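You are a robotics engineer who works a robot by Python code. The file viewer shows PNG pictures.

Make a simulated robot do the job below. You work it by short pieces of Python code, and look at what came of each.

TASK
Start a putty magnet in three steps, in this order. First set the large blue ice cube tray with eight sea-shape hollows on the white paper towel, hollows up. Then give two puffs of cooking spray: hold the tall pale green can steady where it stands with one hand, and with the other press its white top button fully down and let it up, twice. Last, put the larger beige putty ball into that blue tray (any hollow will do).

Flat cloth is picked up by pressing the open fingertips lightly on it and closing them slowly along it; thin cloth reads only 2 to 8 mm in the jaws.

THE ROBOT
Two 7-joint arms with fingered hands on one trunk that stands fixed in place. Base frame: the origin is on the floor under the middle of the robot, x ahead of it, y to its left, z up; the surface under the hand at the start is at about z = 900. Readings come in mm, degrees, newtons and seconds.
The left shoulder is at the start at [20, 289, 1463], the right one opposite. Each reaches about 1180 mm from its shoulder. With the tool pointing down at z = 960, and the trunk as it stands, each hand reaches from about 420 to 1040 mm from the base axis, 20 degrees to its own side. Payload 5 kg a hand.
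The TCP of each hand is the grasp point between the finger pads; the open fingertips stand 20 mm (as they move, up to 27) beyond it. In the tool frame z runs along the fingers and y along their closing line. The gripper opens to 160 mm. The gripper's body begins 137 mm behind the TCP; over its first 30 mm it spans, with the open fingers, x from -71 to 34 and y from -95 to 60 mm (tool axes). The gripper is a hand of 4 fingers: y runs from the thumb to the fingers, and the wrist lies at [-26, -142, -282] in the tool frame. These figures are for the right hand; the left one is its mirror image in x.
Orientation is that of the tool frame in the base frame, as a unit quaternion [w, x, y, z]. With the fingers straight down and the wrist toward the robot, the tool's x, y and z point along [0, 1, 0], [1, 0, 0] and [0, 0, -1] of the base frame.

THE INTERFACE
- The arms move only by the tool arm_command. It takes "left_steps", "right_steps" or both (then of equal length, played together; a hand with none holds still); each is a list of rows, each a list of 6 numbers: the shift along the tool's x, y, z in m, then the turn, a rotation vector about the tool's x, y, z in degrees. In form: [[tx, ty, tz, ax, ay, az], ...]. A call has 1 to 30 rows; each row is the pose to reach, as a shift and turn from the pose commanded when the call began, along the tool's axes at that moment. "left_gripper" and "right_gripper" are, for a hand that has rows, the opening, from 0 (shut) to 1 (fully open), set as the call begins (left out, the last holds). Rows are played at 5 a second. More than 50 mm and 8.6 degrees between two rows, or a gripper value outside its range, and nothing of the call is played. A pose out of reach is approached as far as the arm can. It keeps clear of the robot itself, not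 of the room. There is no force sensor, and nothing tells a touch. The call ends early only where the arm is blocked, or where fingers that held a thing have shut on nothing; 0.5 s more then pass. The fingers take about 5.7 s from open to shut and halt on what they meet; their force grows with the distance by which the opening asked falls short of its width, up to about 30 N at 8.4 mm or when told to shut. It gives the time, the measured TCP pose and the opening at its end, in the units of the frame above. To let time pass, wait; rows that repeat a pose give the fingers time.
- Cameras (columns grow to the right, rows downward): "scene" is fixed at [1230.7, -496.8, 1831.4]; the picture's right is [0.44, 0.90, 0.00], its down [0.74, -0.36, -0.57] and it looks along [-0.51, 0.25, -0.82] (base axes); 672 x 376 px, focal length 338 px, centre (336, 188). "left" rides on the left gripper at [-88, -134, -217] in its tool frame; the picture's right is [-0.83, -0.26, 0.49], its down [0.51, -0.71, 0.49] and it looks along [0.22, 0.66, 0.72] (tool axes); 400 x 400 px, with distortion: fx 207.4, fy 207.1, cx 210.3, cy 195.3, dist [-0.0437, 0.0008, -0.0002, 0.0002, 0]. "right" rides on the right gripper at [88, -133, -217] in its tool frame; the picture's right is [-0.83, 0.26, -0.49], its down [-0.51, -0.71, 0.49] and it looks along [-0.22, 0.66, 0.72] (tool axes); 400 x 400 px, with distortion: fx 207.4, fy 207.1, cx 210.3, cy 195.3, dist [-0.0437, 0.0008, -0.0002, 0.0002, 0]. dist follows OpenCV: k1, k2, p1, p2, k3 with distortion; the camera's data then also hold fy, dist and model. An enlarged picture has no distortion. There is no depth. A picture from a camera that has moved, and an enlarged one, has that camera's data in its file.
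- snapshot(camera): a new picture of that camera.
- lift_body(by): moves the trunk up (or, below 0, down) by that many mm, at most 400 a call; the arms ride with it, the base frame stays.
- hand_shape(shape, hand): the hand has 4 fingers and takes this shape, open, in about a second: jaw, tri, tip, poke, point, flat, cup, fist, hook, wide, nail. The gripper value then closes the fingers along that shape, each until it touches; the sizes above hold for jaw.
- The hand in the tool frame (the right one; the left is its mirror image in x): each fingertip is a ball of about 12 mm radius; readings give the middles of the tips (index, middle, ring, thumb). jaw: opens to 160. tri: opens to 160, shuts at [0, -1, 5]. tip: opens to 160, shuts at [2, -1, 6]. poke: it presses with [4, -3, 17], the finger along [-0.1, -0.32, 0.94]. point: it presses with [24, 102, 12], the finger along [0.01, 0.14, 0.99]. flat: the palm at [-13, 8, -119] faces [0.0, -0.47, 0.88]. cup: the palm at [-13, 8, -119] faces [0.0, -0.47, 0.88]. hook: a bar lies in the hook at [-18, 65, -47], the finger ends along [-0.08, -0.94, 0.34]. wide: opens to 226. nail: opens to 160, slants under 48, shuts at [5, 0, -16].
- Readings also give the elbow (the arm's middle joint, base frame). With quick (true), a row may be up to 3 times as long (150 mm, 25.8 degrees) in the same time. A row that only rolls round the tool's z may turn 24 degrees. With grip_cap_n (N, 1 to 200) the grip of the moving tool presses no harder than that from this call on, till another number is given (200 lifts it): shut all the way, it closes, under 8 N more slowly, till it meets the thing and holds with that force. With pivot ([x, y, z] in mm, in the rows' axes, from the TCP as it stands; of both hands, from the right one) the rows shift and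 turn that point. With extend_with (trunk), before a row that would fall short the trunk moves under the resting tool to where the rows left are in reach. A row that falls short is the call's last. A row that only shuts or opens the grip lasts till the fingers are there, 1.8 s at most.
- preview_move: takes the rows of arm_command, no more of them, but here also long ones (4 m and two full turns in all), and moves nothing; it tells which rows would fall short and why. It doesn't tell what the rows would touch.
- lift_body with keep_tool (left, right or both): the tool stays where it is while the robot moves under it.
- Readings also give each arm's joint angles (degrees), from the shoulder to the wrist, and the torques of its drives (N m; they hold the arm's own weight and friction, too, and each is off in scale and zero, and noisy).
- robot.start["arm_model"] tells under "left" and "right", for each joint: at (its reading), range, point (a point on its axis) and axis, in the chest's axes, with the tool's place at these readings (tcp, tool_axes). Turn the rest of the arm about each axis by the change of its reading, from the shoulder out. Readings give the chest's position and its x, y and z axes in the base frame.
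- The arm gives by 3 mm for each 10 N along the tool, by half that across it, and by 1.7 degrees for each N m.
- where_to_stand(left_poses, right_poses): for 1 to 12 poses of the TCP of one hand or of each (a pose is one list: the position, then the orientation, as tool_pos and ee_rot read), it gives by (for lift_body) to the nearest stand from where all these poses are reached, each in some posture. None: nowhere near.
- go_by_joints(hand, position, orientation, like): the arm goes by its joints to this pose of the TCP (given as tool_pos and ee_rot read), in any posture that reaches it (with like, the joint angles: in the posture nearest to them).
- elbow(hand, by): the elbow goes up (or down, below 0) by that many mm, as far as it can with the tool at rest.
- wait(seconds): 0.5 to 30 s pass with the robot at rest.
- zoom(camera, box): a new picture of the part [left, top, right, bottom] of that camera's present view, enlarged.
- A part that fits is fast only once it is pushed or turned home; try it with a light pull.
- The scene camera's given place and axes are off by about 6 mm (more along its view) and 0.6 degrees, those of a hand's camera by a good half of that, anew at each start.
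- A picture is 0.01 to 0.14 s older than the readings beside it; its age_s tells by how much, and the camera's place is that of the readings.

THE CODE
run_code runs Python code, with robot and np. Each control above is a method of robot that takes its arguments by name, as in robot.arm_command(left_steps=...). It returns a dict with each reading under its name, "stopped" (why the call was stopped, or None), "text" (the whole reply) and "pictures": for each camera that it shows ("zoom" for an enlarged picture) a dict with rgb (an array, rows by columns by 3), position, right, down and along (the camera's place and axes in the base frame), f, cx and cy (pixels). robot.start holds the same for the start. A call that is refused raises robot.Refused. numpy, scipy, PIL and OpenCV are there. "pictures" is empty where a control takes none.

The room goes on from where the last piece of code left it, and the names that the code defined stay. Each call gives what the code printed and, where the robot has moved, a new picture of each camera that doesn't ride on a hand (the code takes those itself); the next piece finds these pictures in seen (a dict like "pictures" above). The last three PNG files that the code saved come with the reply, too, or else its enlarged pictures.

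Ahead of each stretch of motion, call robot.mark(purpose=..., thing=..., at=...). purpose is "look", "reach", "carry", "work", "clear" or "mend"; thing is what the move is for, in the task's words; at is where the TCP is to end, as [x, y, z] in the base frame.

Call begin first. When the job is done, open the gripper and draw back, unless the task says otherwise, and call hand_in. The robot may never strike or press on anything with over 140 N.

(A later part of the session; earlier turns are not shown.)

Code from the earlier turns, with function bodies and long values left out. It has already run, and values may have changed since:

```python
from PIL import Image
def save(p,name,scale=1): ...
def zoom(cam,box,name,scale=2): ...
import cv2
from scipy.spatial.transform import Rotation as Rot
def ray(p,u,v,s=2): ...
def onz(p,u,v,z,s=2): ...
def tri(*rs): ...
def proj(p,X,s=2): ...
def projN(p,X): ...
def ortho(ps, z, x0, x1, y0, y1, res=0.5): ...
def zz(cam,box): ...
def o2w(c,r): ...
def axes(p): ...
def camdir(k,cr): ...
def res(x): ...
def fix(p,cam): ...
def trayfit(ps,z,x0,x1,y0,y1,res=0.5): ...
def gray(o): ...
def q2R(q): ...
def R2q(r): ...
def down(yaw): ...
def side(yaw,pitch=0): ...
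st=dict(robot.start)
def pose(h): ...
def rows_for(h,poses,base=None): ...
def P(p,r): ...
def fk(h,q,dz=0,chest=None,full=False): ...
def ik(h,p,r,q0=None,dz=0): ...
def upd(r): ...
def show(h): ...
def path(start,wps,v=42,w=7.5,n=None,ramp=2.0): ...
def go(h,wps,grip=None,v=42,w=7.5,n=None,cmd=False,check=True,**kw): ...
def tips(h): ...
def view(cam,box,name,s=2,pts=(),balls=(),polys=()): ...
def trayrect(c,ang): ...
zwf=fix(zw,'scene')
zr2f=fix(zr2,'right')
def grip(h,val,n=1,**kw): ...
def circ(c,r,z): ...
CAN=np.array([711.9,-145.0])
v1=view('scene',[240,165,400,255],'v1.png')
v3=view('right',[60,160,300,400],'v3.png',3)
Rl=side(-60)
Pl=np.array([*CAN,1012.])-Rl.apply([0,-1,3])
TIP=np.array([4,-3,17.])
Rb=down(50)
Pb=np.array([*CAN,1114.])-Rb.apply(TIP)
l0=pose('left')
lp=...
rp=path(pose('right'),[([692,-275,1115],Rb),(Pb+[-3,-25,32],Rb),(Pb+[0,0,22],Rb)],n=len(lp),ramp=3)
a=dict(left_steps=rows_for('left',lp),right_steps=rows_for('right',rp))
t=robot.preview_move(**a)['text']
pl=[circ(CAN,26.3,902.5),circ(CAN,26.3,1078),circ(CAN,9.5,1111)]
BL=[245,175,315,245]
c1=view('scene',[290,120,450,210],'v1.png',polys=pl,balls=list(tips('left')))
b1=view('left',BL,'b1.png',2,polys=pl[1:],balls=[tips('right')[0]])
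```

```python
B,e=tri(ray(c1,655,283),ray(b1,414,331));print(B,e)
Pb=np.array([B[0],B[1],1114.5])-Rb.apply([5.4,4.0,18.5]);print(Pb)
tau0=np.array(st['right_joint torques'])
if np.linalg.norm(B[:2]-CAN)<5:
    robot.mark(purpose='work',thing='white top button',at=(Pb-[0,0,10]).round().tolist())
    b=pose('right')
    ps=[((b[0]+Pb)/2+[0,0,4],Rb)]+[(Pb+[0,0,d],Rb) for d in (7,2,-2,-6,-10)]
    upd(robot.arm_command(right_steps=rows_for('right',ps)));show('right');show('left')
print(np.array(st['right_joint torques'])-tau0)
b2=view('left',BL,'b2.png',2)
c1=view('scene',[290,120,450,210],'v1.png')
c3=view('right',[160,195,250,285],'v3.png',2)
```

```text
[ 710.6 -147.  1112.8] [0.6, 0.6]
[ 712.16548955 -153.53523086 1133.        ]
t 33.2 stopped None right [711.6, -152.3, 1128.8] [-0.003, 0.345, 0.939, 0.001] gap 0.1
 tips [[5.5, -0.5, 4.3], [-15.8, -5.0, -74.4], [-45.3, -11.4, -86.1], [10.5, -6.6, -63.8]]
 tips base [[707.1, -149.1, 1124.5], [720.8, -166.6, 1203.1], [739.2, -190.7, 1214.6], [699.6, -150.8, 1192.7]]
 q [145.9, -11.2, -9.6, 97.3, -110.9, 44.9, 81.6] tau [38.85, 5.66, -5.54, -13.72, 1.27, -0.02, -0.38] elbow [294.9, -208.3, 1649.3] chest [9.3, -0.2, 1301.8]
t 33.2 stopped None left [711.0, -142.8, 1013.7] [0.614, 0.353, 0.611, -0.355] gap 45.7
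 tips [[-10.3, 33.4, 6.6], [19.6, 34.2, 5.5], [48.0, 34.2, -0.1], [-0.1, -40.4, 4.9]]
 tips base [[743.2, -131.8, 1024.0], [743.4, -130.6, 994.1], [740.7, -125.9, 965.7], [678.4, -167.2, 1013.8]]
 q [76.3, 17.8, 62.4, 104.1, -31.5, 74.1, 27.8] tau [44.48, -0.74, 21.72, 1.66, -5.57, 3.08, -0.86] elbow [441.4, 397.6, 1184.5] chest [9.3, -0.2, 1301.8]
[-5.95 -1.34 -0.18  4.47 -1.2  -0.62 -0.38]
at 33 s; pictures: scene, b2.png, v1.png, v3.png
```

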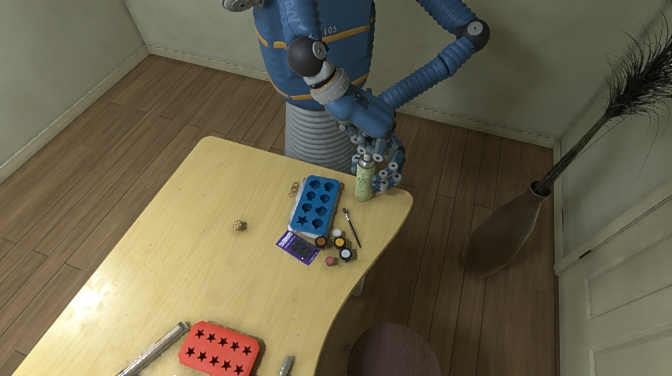

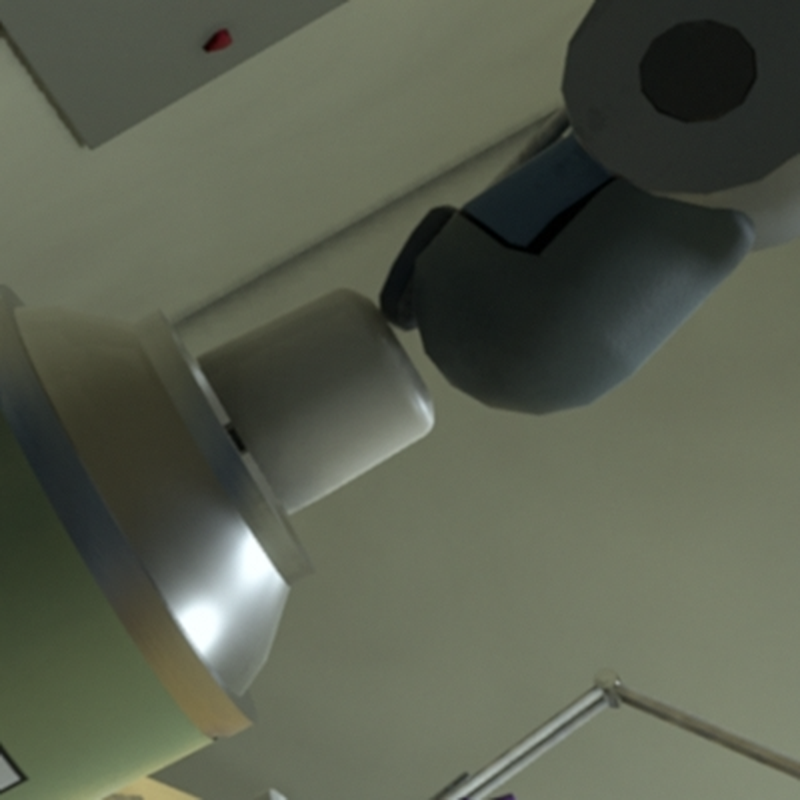

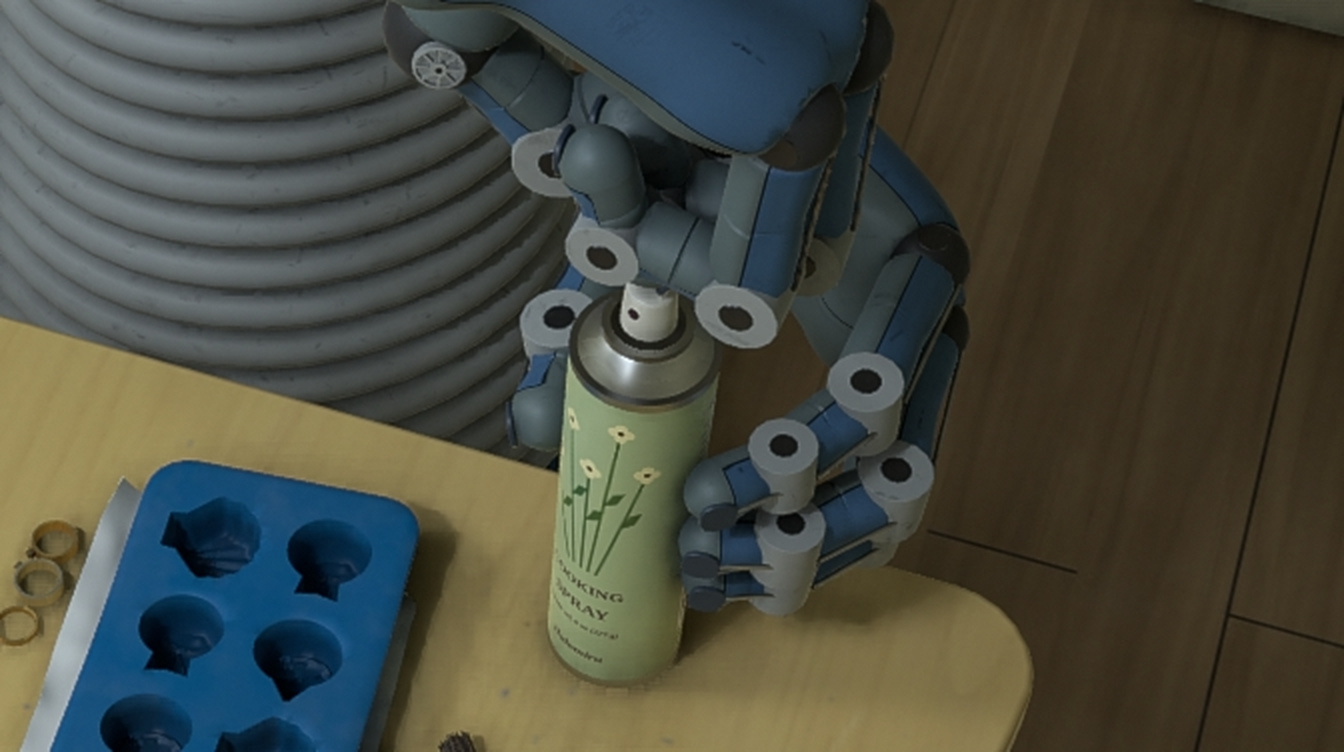

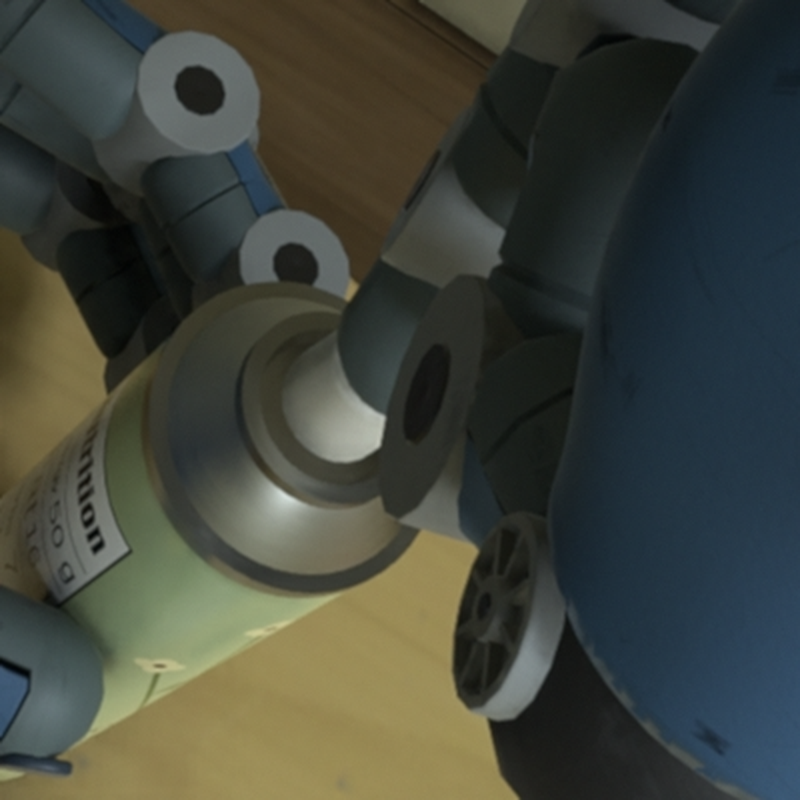

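```python
upd(robot.arm_command(right_steps=[[0,0,0.003,0,0,0],[0,0,0.006,0,0,0]]));show('right')
print(np.array(st['right_joint torques'])-tau0)
b3=view('left',BL,'b3.png',2)
def upright(p,z0=1082,z1=1125,w=22,res=0.08):
    c=np.array([B[0],B[1],0]);d=c-p['position'];d[2]=0;d/=np.linalg.norm(d);s=np.array([d[1],-d[0],0])
    zs=np.arange(z1,z0,-res);ws=np.arange(-w,w,res)
    X=c+ws[None,:,None]*s+zs[:,None,None]*np.array([0,0,1.])
    u,v,_=projN(p,X);return cv2.remap(np.asarray(p['rgb']).astype(np.uint8),u.astype(np.float32),v.astype(np.float32),cv2.INTER_CUBIC)
Image.fromarray(np.clip(np.hstack([upright(p) for p in (b1,b2,b3)])*1.5,0,255).astype(np.uint8)).save('cmp.png')
```

```text
t 34.2 stopped None right [712.6, -150.8, 1127.2] [-0.002, 0.345, 0.939, 0.003] gap 0.1
 tips [[4.6, 0.1, 5.1], [-15.8, -5.0, -74.4], [-45.3, -11.4, -86.1], [10.5, -6.6, -63.8]]
 tips base [[709.2, -147.7, 1122.1], [721.5, -165.4, 1201.5], [739.9, -189.4, 1213.0], [700.4, -149.5, 1191.0]]
 q [145.7, -11.1, -9.5, 97.3, -110.5, 44.7, 81.3] tau [31.98, 4.35, -5.07, -11.02, 0.07, -0.27, -0.41] elbow [296.7, -208.7, 1649.3] chest [8.8, -0.1, 1302.7]
[-12.82  -2.65   0.29   7.17  -2.4   -0.87  -0.41]
at 34 s; pictures: scene, b3.png, cmp.png
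```

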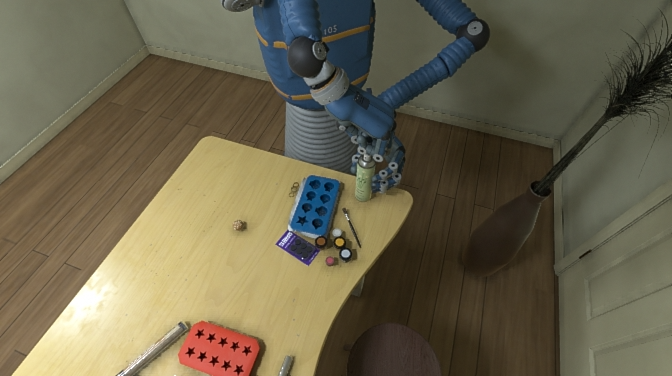

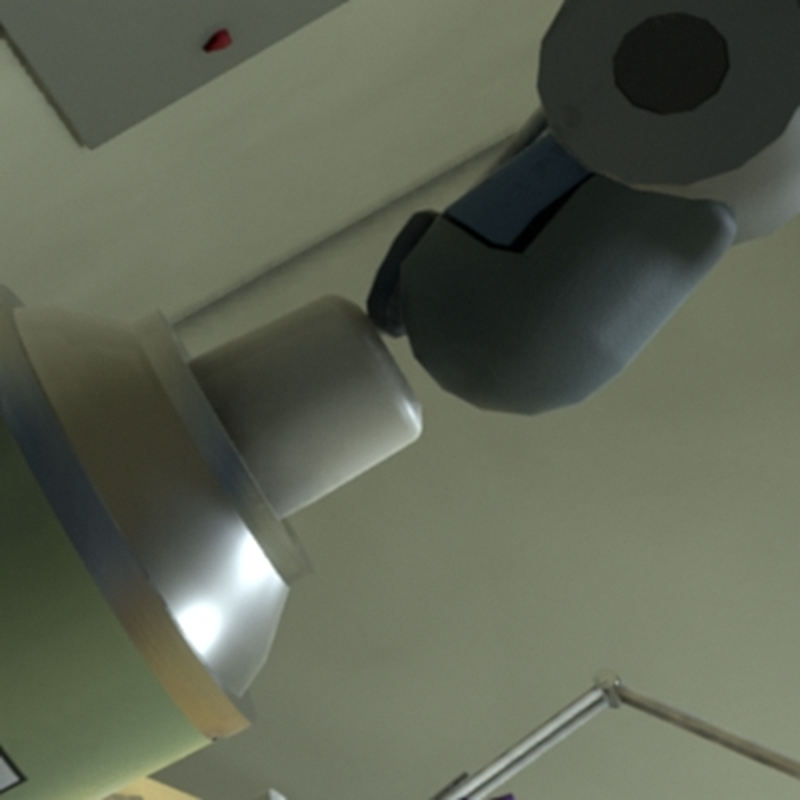

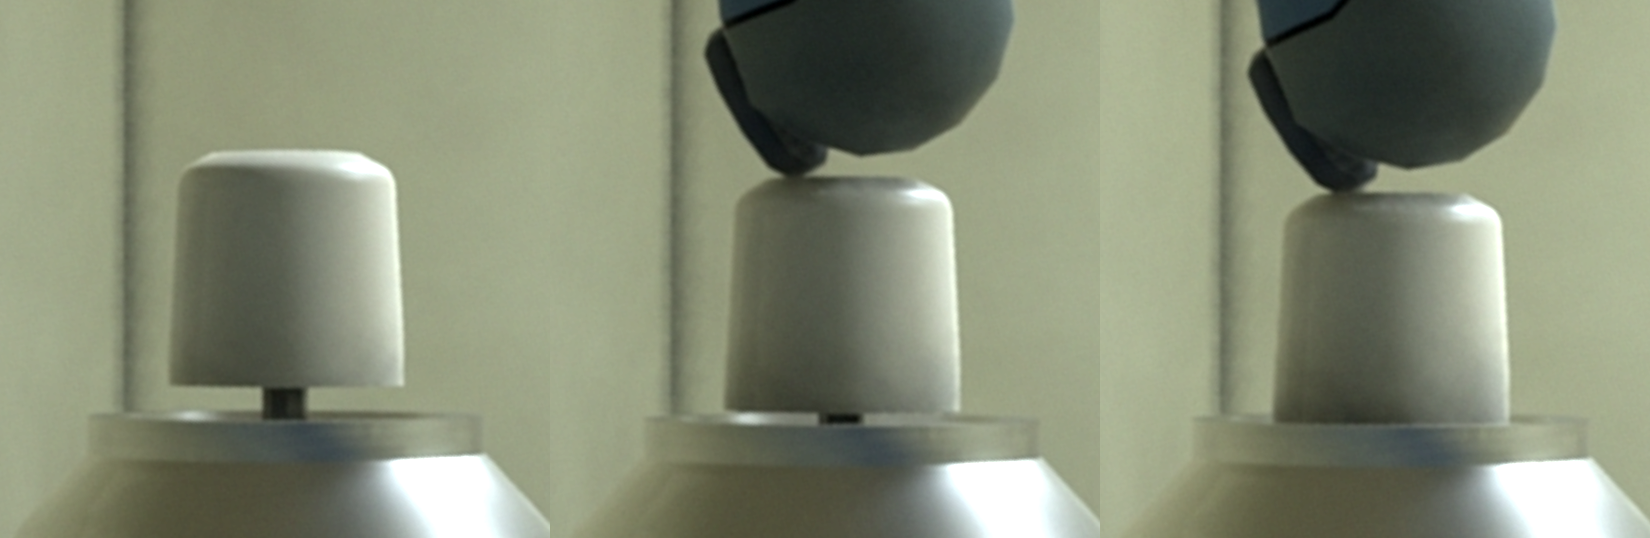

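```python
upd(robot.arm_command(right_steps=[[0,-0.001,0.004,0,0,0]]));show('right')
print(np.array(st['right_joint torques'])-tau0)
b4=view('left',BL,'b4.png',2)
Image.fromarray(np.clip(np.hstack([upright(p) for p in (b2,b3,b4)])*1.5,0,255).astype(np.uint8)).save('cmp.png')
```

```text
t 34.9 stopped None right [712.7, -151.0, 1126.7] [-0.001, 0.345, 0.939, 0.006] gap 0.1
 tips [[5.8, -1.0, 4.9], [-15.8, -5.0, -74.4], [-45.3, -11.4, -86.1], [10.9, -6.3, -64.7]]
 tips base [[707.6, -147.9, 1121.8], [721.3, -165.9, 1200.9], [739.6, -190.0, 1212.4], [700.2, -149.5, 1191.4]]
 q [145.5, -10.9, -9.5, 97.3, -110.3, 44.7, 81.0] tau [26.25, 3.76, -5.53, -7.99, -0.98, -1.32, -0.83] elbow [294.2, -209.5, 1646.2] chest [8.1, 1.4, 1303.1]
[-18.55  -3.24  -0.17  10.2   -3.45  -1.92  -0.83]
at 35 s; pictures: scene, b4.png, cmp.png
```

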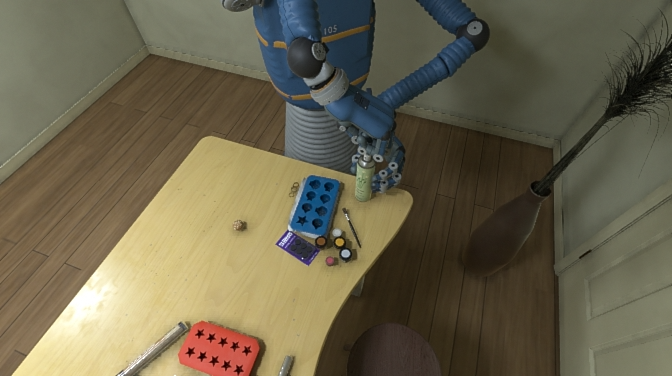

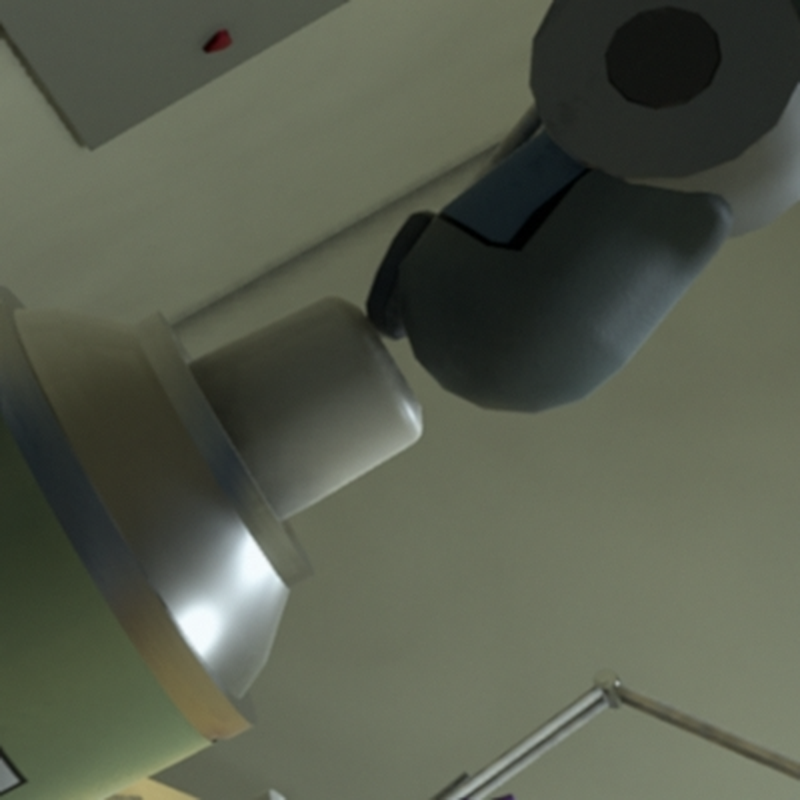

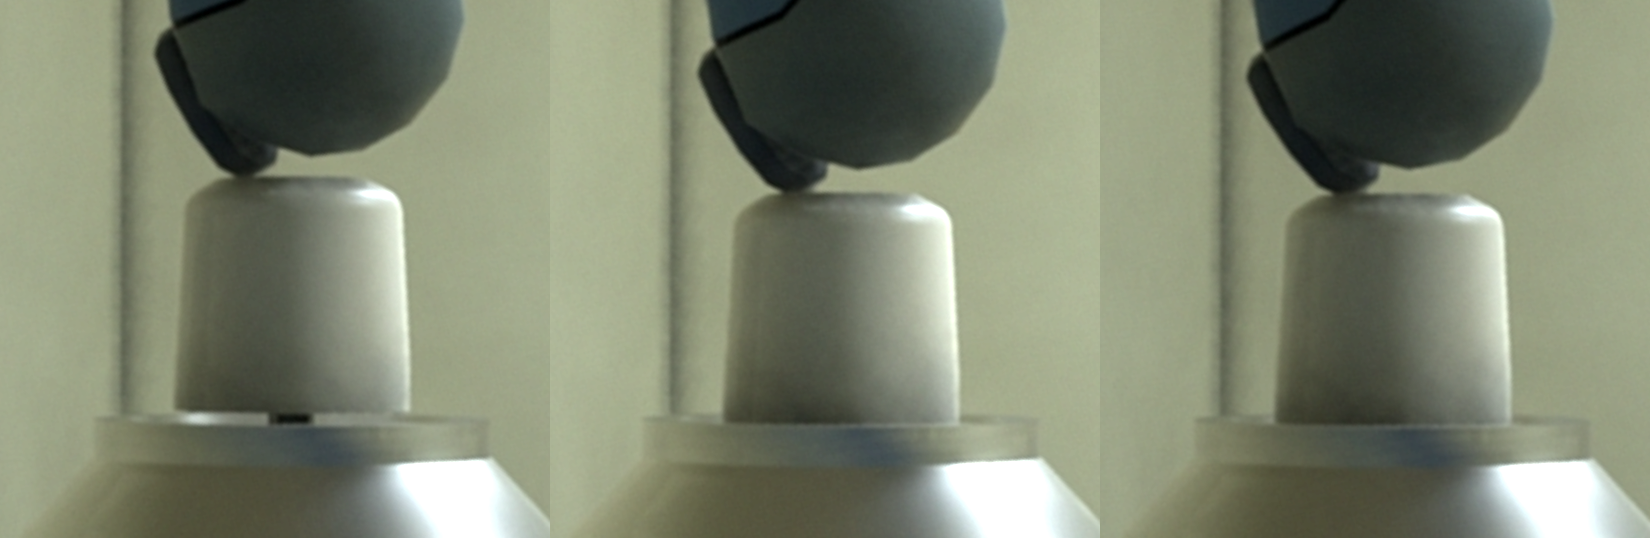

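```python
robot.mark(purpose='work',thing='white top button',at=(Pb+[0,0,6]).round().tolist())
upd(robot.arm_command(right_steps=[[0,0,-0.013,0,0,0],[0,-0.001,-0.026,0,0,0]]));show('right')
b5=view('left',BL,'b5.png',2)
if pose('right')[0][2]>1135.5:
    robot.mark(purpose='work',thing='white top button',at=[712,-152,1127])
    upd(robot.arm_command(right_steps=[[0,0,d,0,0,0] for d in (0.006,0.012,0.018,0.0235)]));show('right')
print(np.array(st['right_joint torques'])-tau0,st['left_finger_gap'])
b6=view('left',BL,'b6.png',2)
Image.fromarray(np.clip(np.hstack([upright(p) for p in (b4,b5,b6)])*1.5,0,255).astype(np.uint8)).save('cmp.png')
```

```text
t 35.9 stopped None right [709.5, -153.7, 1140.0] [-0.001, 0.344, 0.939, -0.001] gap 0.1
 tips [[6.0, 2.9, 5.5], [-15.8, -5.0, -74.4], [-45.3, -11.4, -86.1], [10.5, -5.1, -65.7]]
 tips base [[706.8, -147.6, 1134.5], [718.5, -167.6, 1214.4], [736.9, -191.6, 1226.1], [698.4, -150.7, 1205.7]]
 q [147.1, -11.2, -9.6, 97.5, -112.2, 45.3, 82.9] tau [43.24, 5.57, -5.54, -18.15, 2.37, 0.66, 0.13] elbow [284.9, -206.6, 1653.6] chest [8.4, -0.5, 1302.6]
t 37.2 stopped None right [713.3, -152.4, 1128.0] [-0.002, 0.346, 0.938, 0.004] gap 0.1
 tips [[5.5, -2.1, 4.9], [-15.8, -5.0, -74.4], [-45.3, -11.4, -86.1], [10.9, -6.6, -64.5]]
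 tips base [[707.7, -150.4, 1123.1], [722.1, -167.1, 1202.3], [740.4, -191.3, 1213.7], [700.8, -150.9, 1192.5]]
 q [145.7, -10.7, -9.3, 97.4, -110.8, 44.5, 81.3] tau [30.9, 4.75, -5.35, -9.9, -0.33, -0.32, -0.5] elbow [296.1, -210.4, 1647.2] chest [9.2, -0.7, 1302.7]
[-13.9   -2.25   0.01   8.29  -2.8   -0.92  -0.5 ] 45.6
at 37 s; pictures: scene, b5.png, b6.png, cmp.png
```

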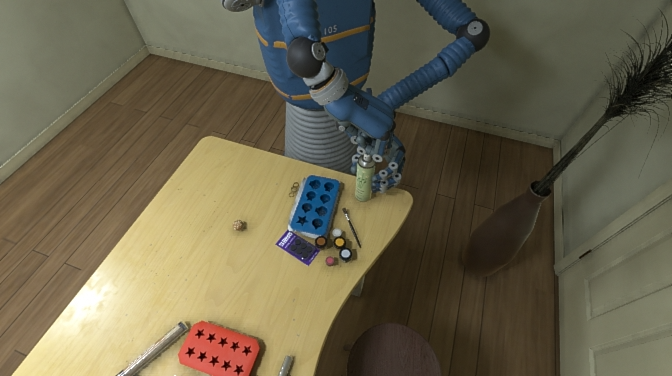

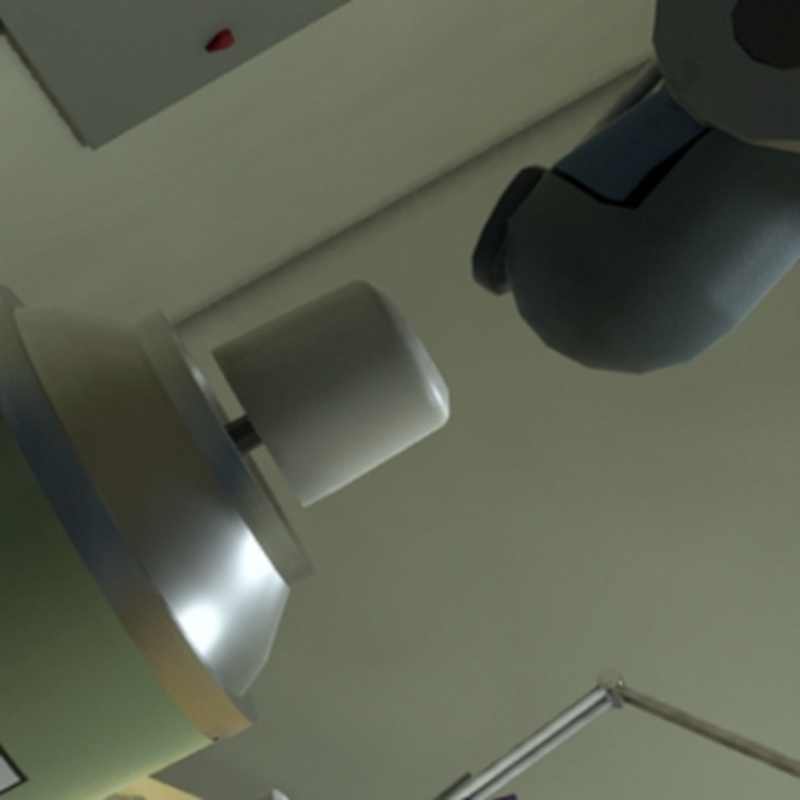

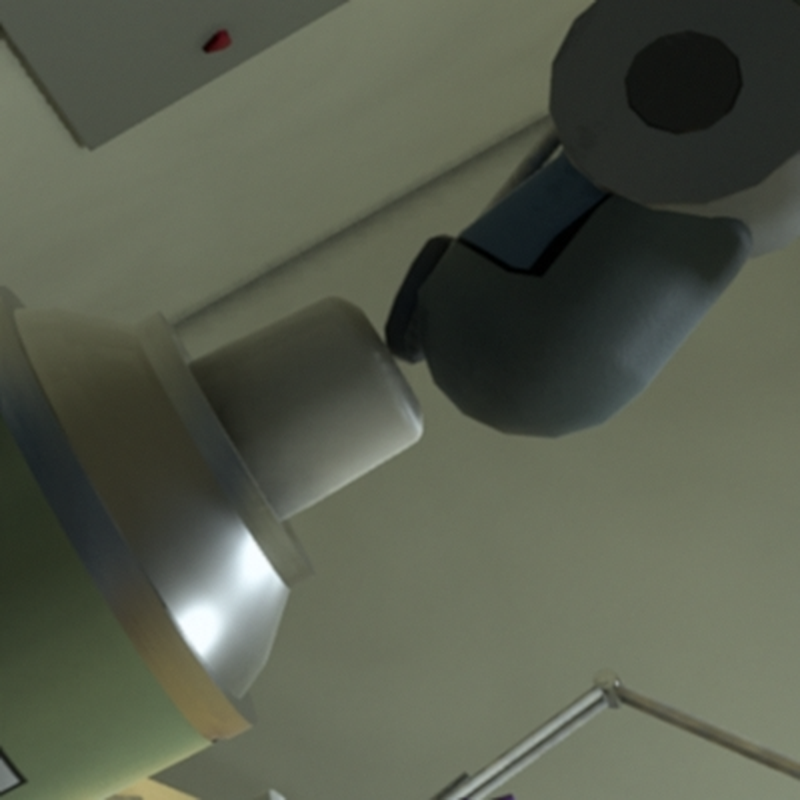

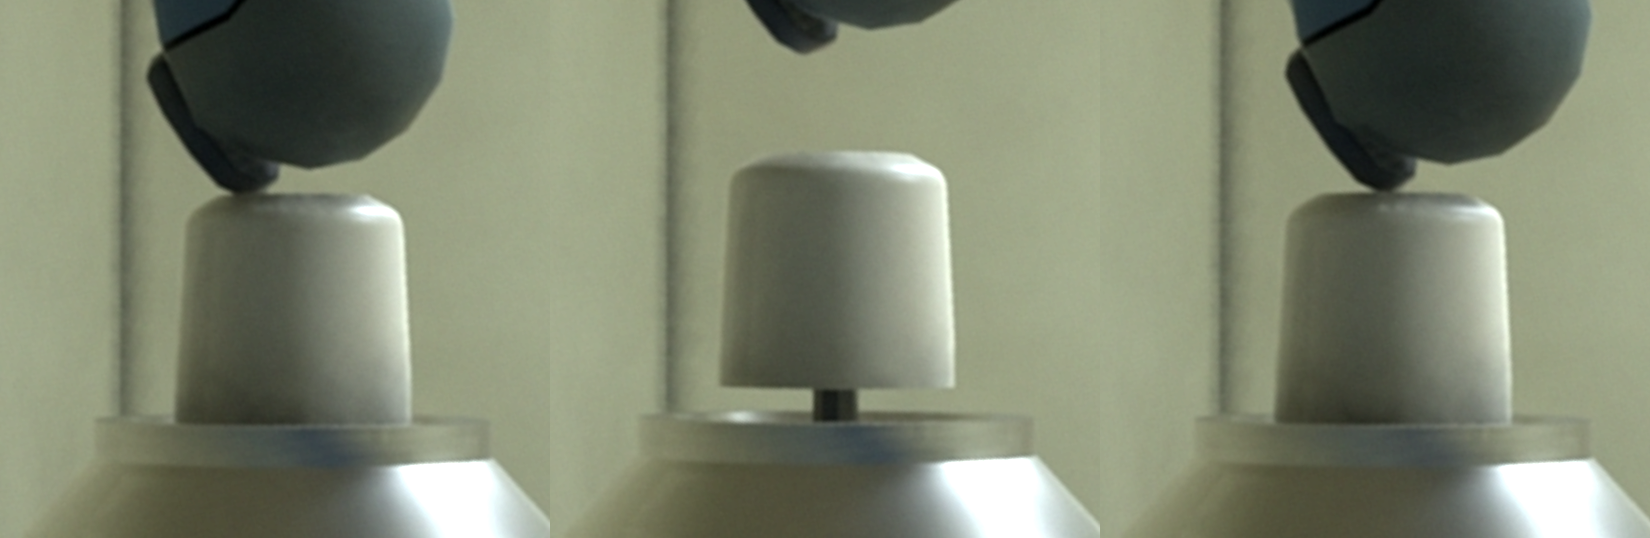

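```python
robot.mark(purpose='clear',thing='white top button',at=[708,-162,1170])
upd(robot.arm_command(right_steps=[[0,0,-0.012,0,0,0],[0,0,-0.028,0,0,0],[0,-0.003,-0.044,0,0,0],[0,-0.009,-0.055,0,0,0]]));show('right')
b7=view('left',BL,'b7.png',2)
BALL=np.array([650.1,-549.4,917.5]);Rk=down(40)
Pk=BALL+[0,0,6]-Rk.apply([0,1,5.5]);print(Pk)
if pose('right')[0][2]>1160:
    robot.mark(purpose='reach',thing='larger beige putty ball',at=Pk.round().tolist())
    upd(robot.hand_shape(shape='tri',hand='right'))
    l0=pose('left')
    lp=[l0]*6+path(l0,[(l0[0]-l0[1].apply([0,0,130])+[0,0,10],l0[1])],n=12,ramp=3)
    rp=path(pose('right'),[([685,-330,1140],down(47)),(Pk+[3,25,85],Rk),(Pk+[0,0,42],Rk)],n=18,ramp=3)
    a=dict(left_steps=rows_for('left',lp),right_steps=rows_for('right',rp))
    t=robot.preview_move(**a)['text'];print(t)
    if 'every row is in reach' in t:
        upd(robot.arm_command(**a,left_gripper=0.65,right_gripper=0.36));show('left');show('right')
c1=view('scene',[200,140,420,264],'v1.png',polys=pl,pts=[BALL])
c3=view('right',[130,200,270,340],'v3.png',3,pts=[BALL],balls=tips('right'))
```

```text
t 38.6 stopped None right [703.1, -164.0, 1171.5] [-0.001, 0.344, 0.939, 0.0] gap 0.1
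 tips [[4.1, 2.3, 5.0], [-15.8, -5.0, -74.4], [-45.3, -11.4, -86.1], [10.6, -5.0, -64.7]]
 tips base [[701.4, -159.6, 1166.5], [712.1, -178.1, 1245.9], [730.5, -202.0, 1257.5], [691.9, -161.0, 1236.2]]
 q [149.8, -11.4, -11.0, 97.4, -114.4, 48.1, 85.3] tau [43.34, 5.95, -6.04, -18.78, 2.5, 0.58, 0.0] elbow [272.2, -208.3, 1664.9] chest [9.9, -0.9, 1302.7]
[ 649.33395556 -550.04278761  929.        ]
every row is in reach
left fingertips at the last pose, as now bent (base frame): [[678.0, -19.0, 1034.0], [678.0, -18.0, 1004.0], [675.0, -13.0, 975.0], [614.0, -54.0, 1023.0]]
right fingertips at the last pose, as now bent (base frame): [[711.0, -478.0, 965.0], [731.0, -502.0, 963.0], [672.0, -590.0, 1057.0], [582.0, -607.0, 966.0]]
t 44.2 stopped None left [646.2, -30.4, 1022.1] [0.614, 0.353, 0.611, -0.355] gap 106.3
 tips [[-10.5, 64.5, 7.4], [18.2, 63.4, 5.8], [48.9, 64.9, 1.1], [-0.8, -66.0, 5.1]]
 tips base [[705.8, -4.6, 1032.6], [704.1, -3.9, 1003.9], [703.1, 0.8, 973.2], [591.6, -67.8, 1022.9]]
 q [77.7, 32.4, 56.9, 120.1, -39.2, 77.5, 28.0] tau [38.23, 0.86, 19.47, 3.25, -5.32, 2.87, -0.92] elbow [398.7, 504.8, 1201.1] chest [9.1, -1.7, 1302.5]
t 44.2 stopped None right [649.6, -549.4, 971.2] [-0.001, 0.421, 0.907, 0.003] gap 58.2
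 tips [[14.4, 39.5, 5.9], [-14.3, 40.6, 5.8], [-45.3, -11.4, -86.1], [0.1, -42.9, 4.1]]
 tips base [[670.5, -512.9, 965.5], [689.8, -534.1, 965.5], [670.1, -591.9, 1057.0], [616.8, -577.0, 966.9]]
 q [134.3, 23.8, -26.3, 92.2, -117.7, 46.0, 56.7] tau [43.52, -16.14, 0.98, -13.49, 2.18, 2.19, 0.04] elbow [332.7, -484.7, 1564.4] chest [9.1, -1.7, 1302.5]
at 44 s; pictures: scene, b7.png, v1.png, v3.png
```

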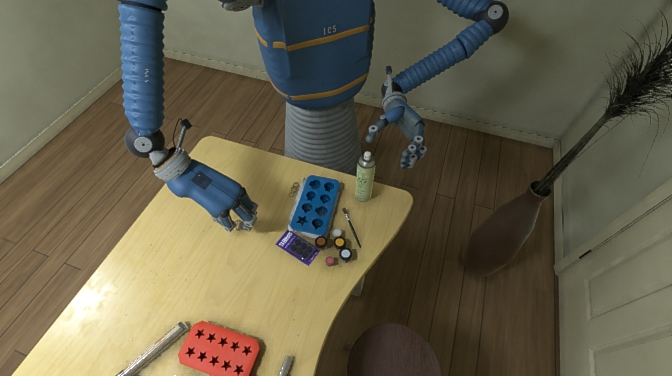

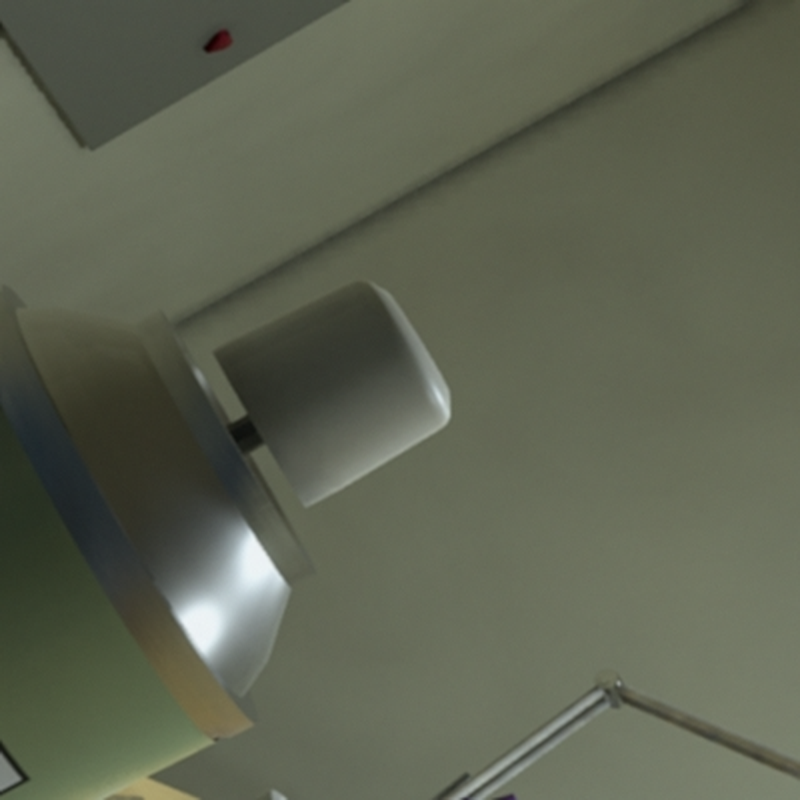

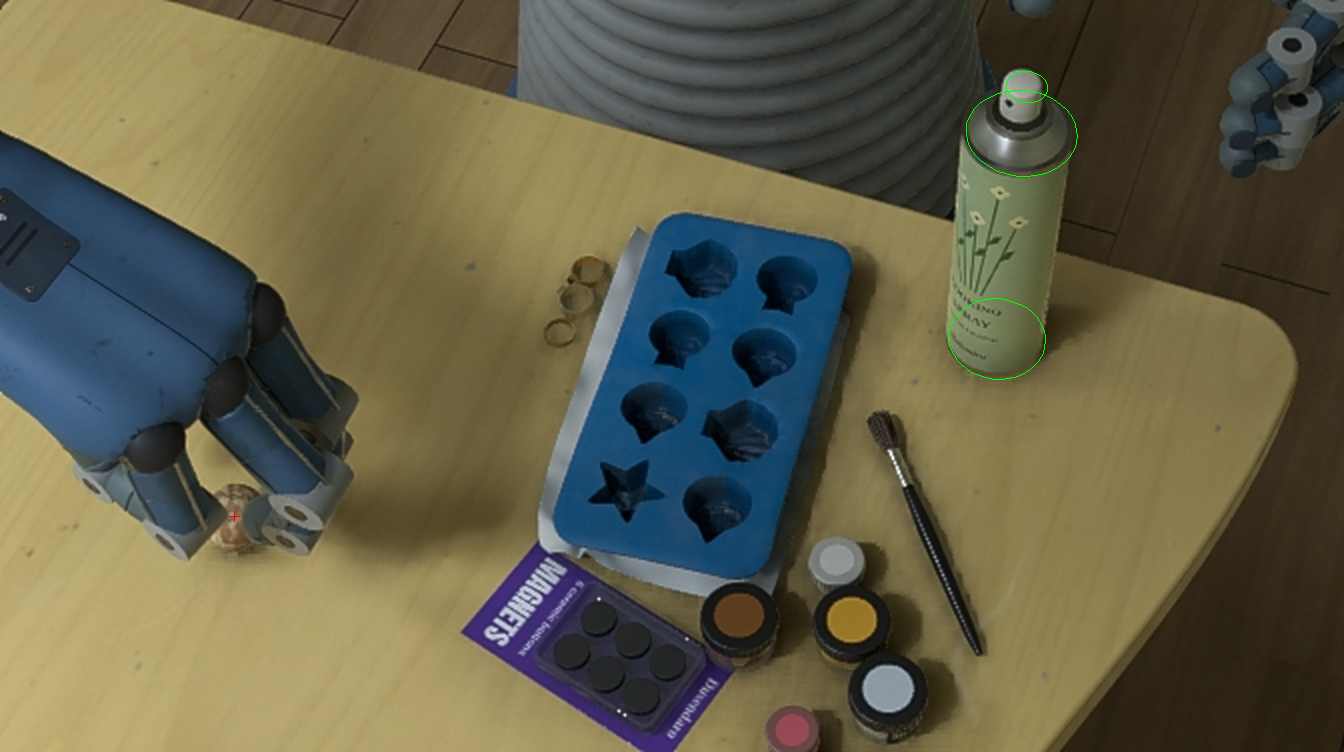

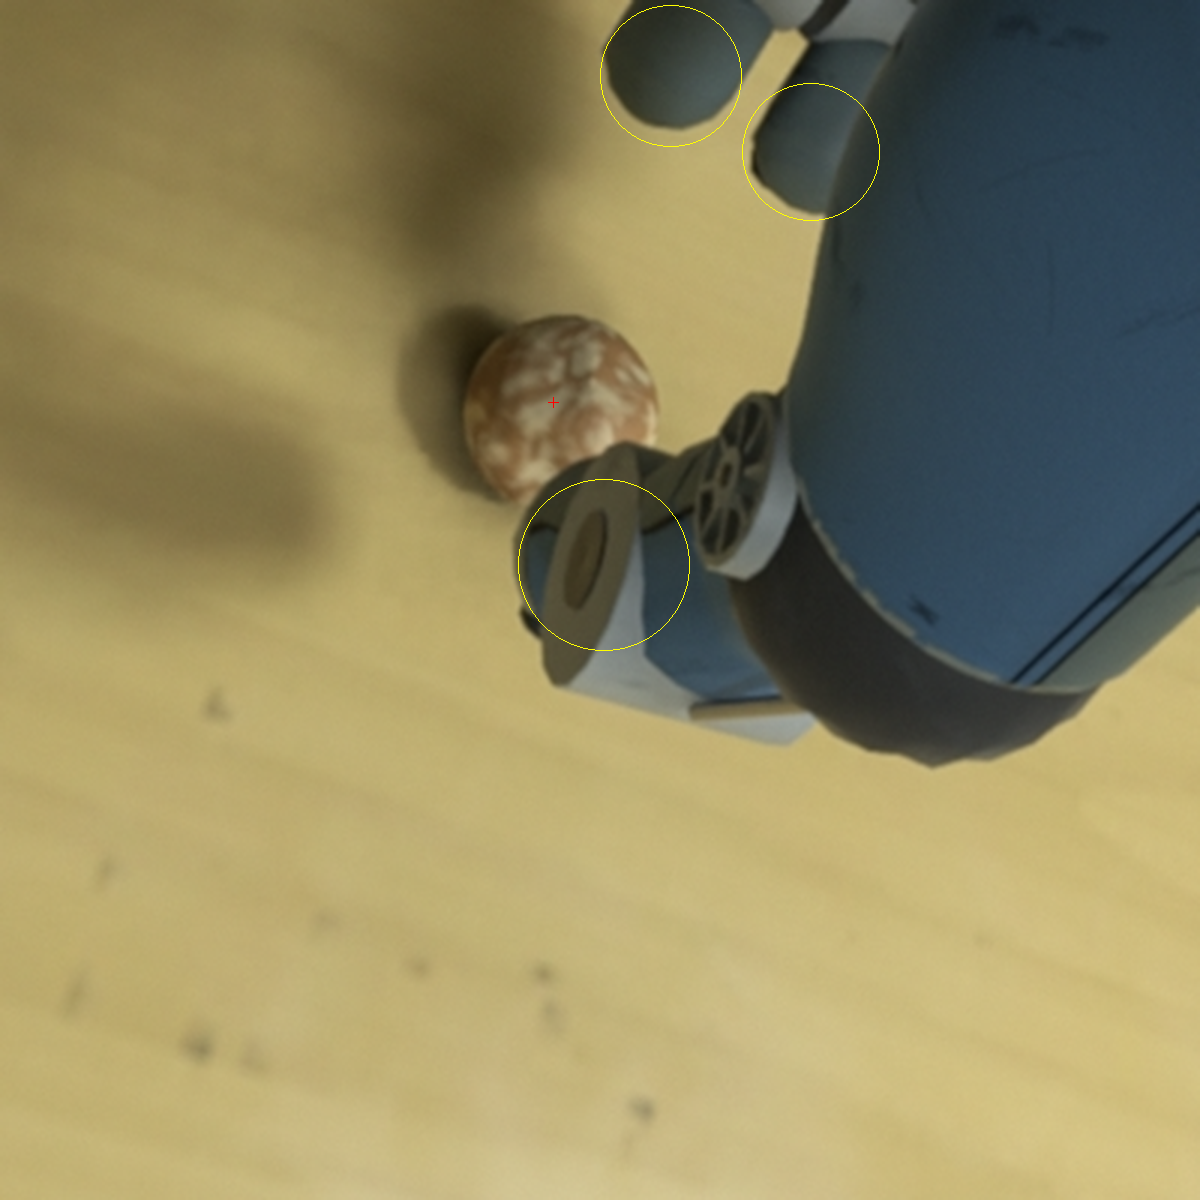

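```python
print(tri(ray(zwf,177,478),ray(zr2f,322,696),ray(c3,561,418)))
print('dia',195/3/c3['f']*((BALL-c3['position'])@c3['along']))
cS=c1
view('left',None,'v1.png',2);view('left',[215,225,345,355],'v2.png',3);view('right',None,'v3.png',2)
```

```text
(array([ 655.5, -567.2,  937.6]), [20.3, 21.8, 38.6])
dia 34.64485820875915
at 44 s; pictures: v1.png, v2.png, v3.png
```

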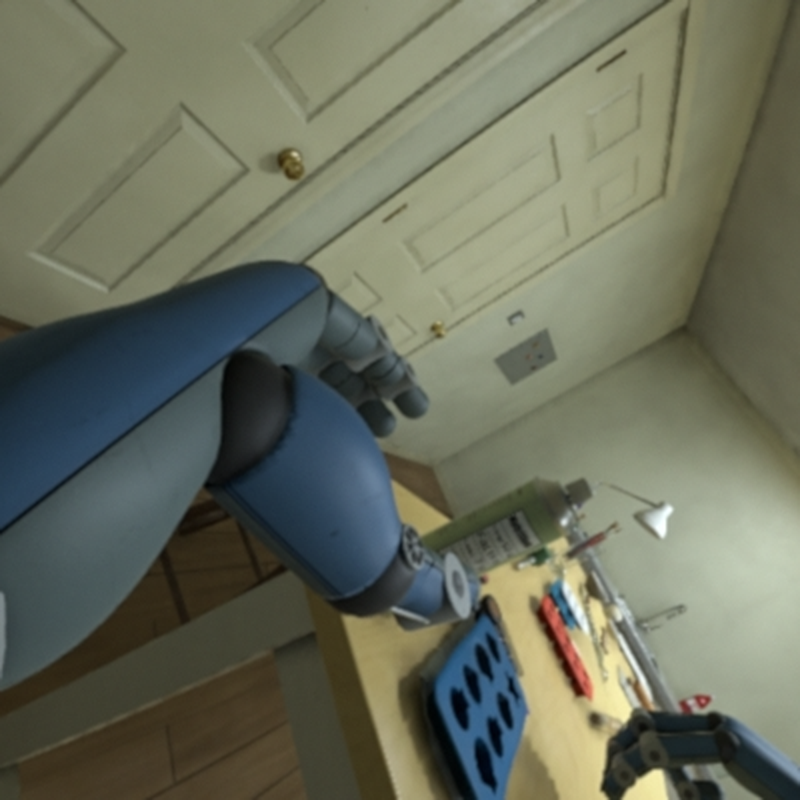

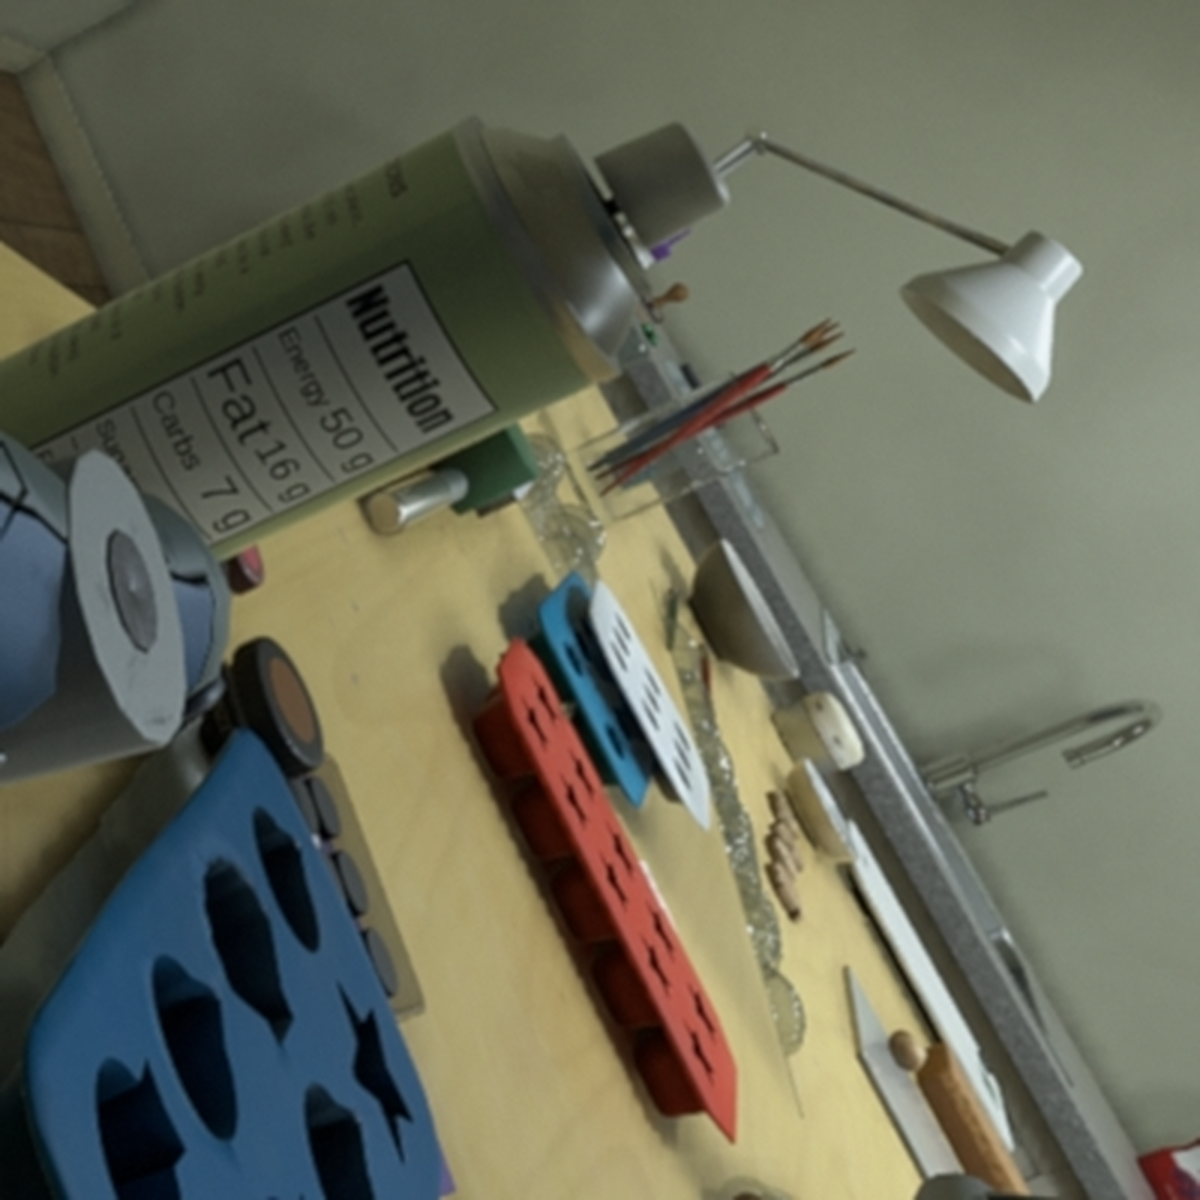

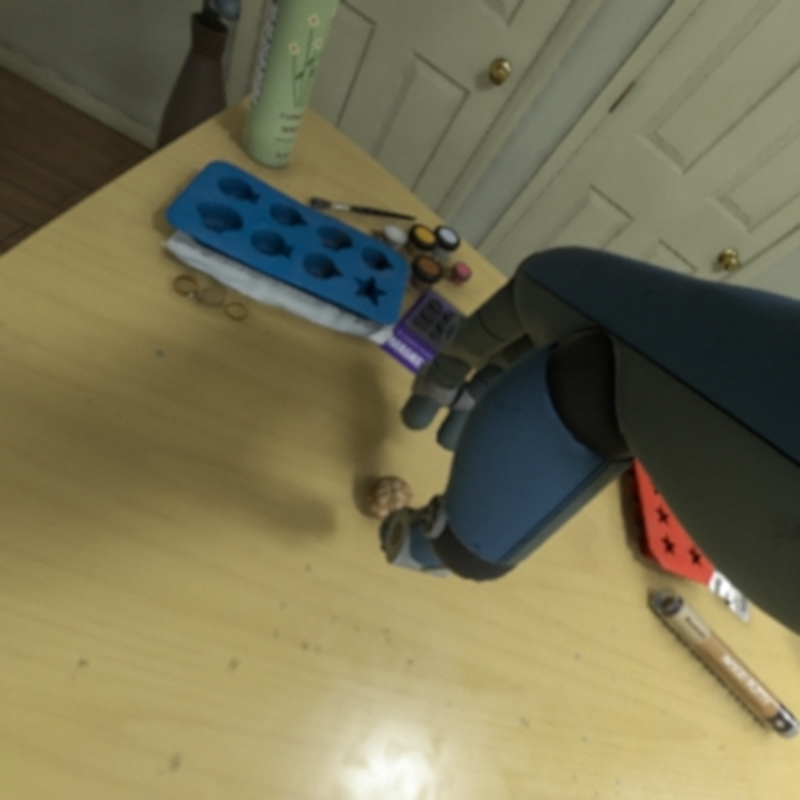

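```python
print(tri(ray(zwf,177,478),ray(zr2f,322,696),ray(c3,561,418,3)))
p=fix(zz('left',[215,225,345,355]),'left')
X=onz(p,906,1050,914,3);d=(X-p['position'])@p['along'];print('far ball',X.round(),'dia',35/3/p['f']*d)
hs=view('scene',[260,172,372,235],'v1.png');hr=view('right',[75,60,215,200],'v2.png',3)
o1=ortho([hs],929,560,820,-430,-170,0.4);o2=ortho([hr],929,560,820,-430,-170,0.4)
Image.fromarray(np.clip(np.hstack([o1,o2])*1.3,0,255).astype(np.uint8)).save('v3.png')
```

```text
(array([ 650.3, -550.4,  916.5]), [1.4, 0.6, 2.0])
far ball [ 1277. -1376.   914.] dia 24.736298510203355
at 44 s; pictures: v1.png, v2.png, v3.png
```

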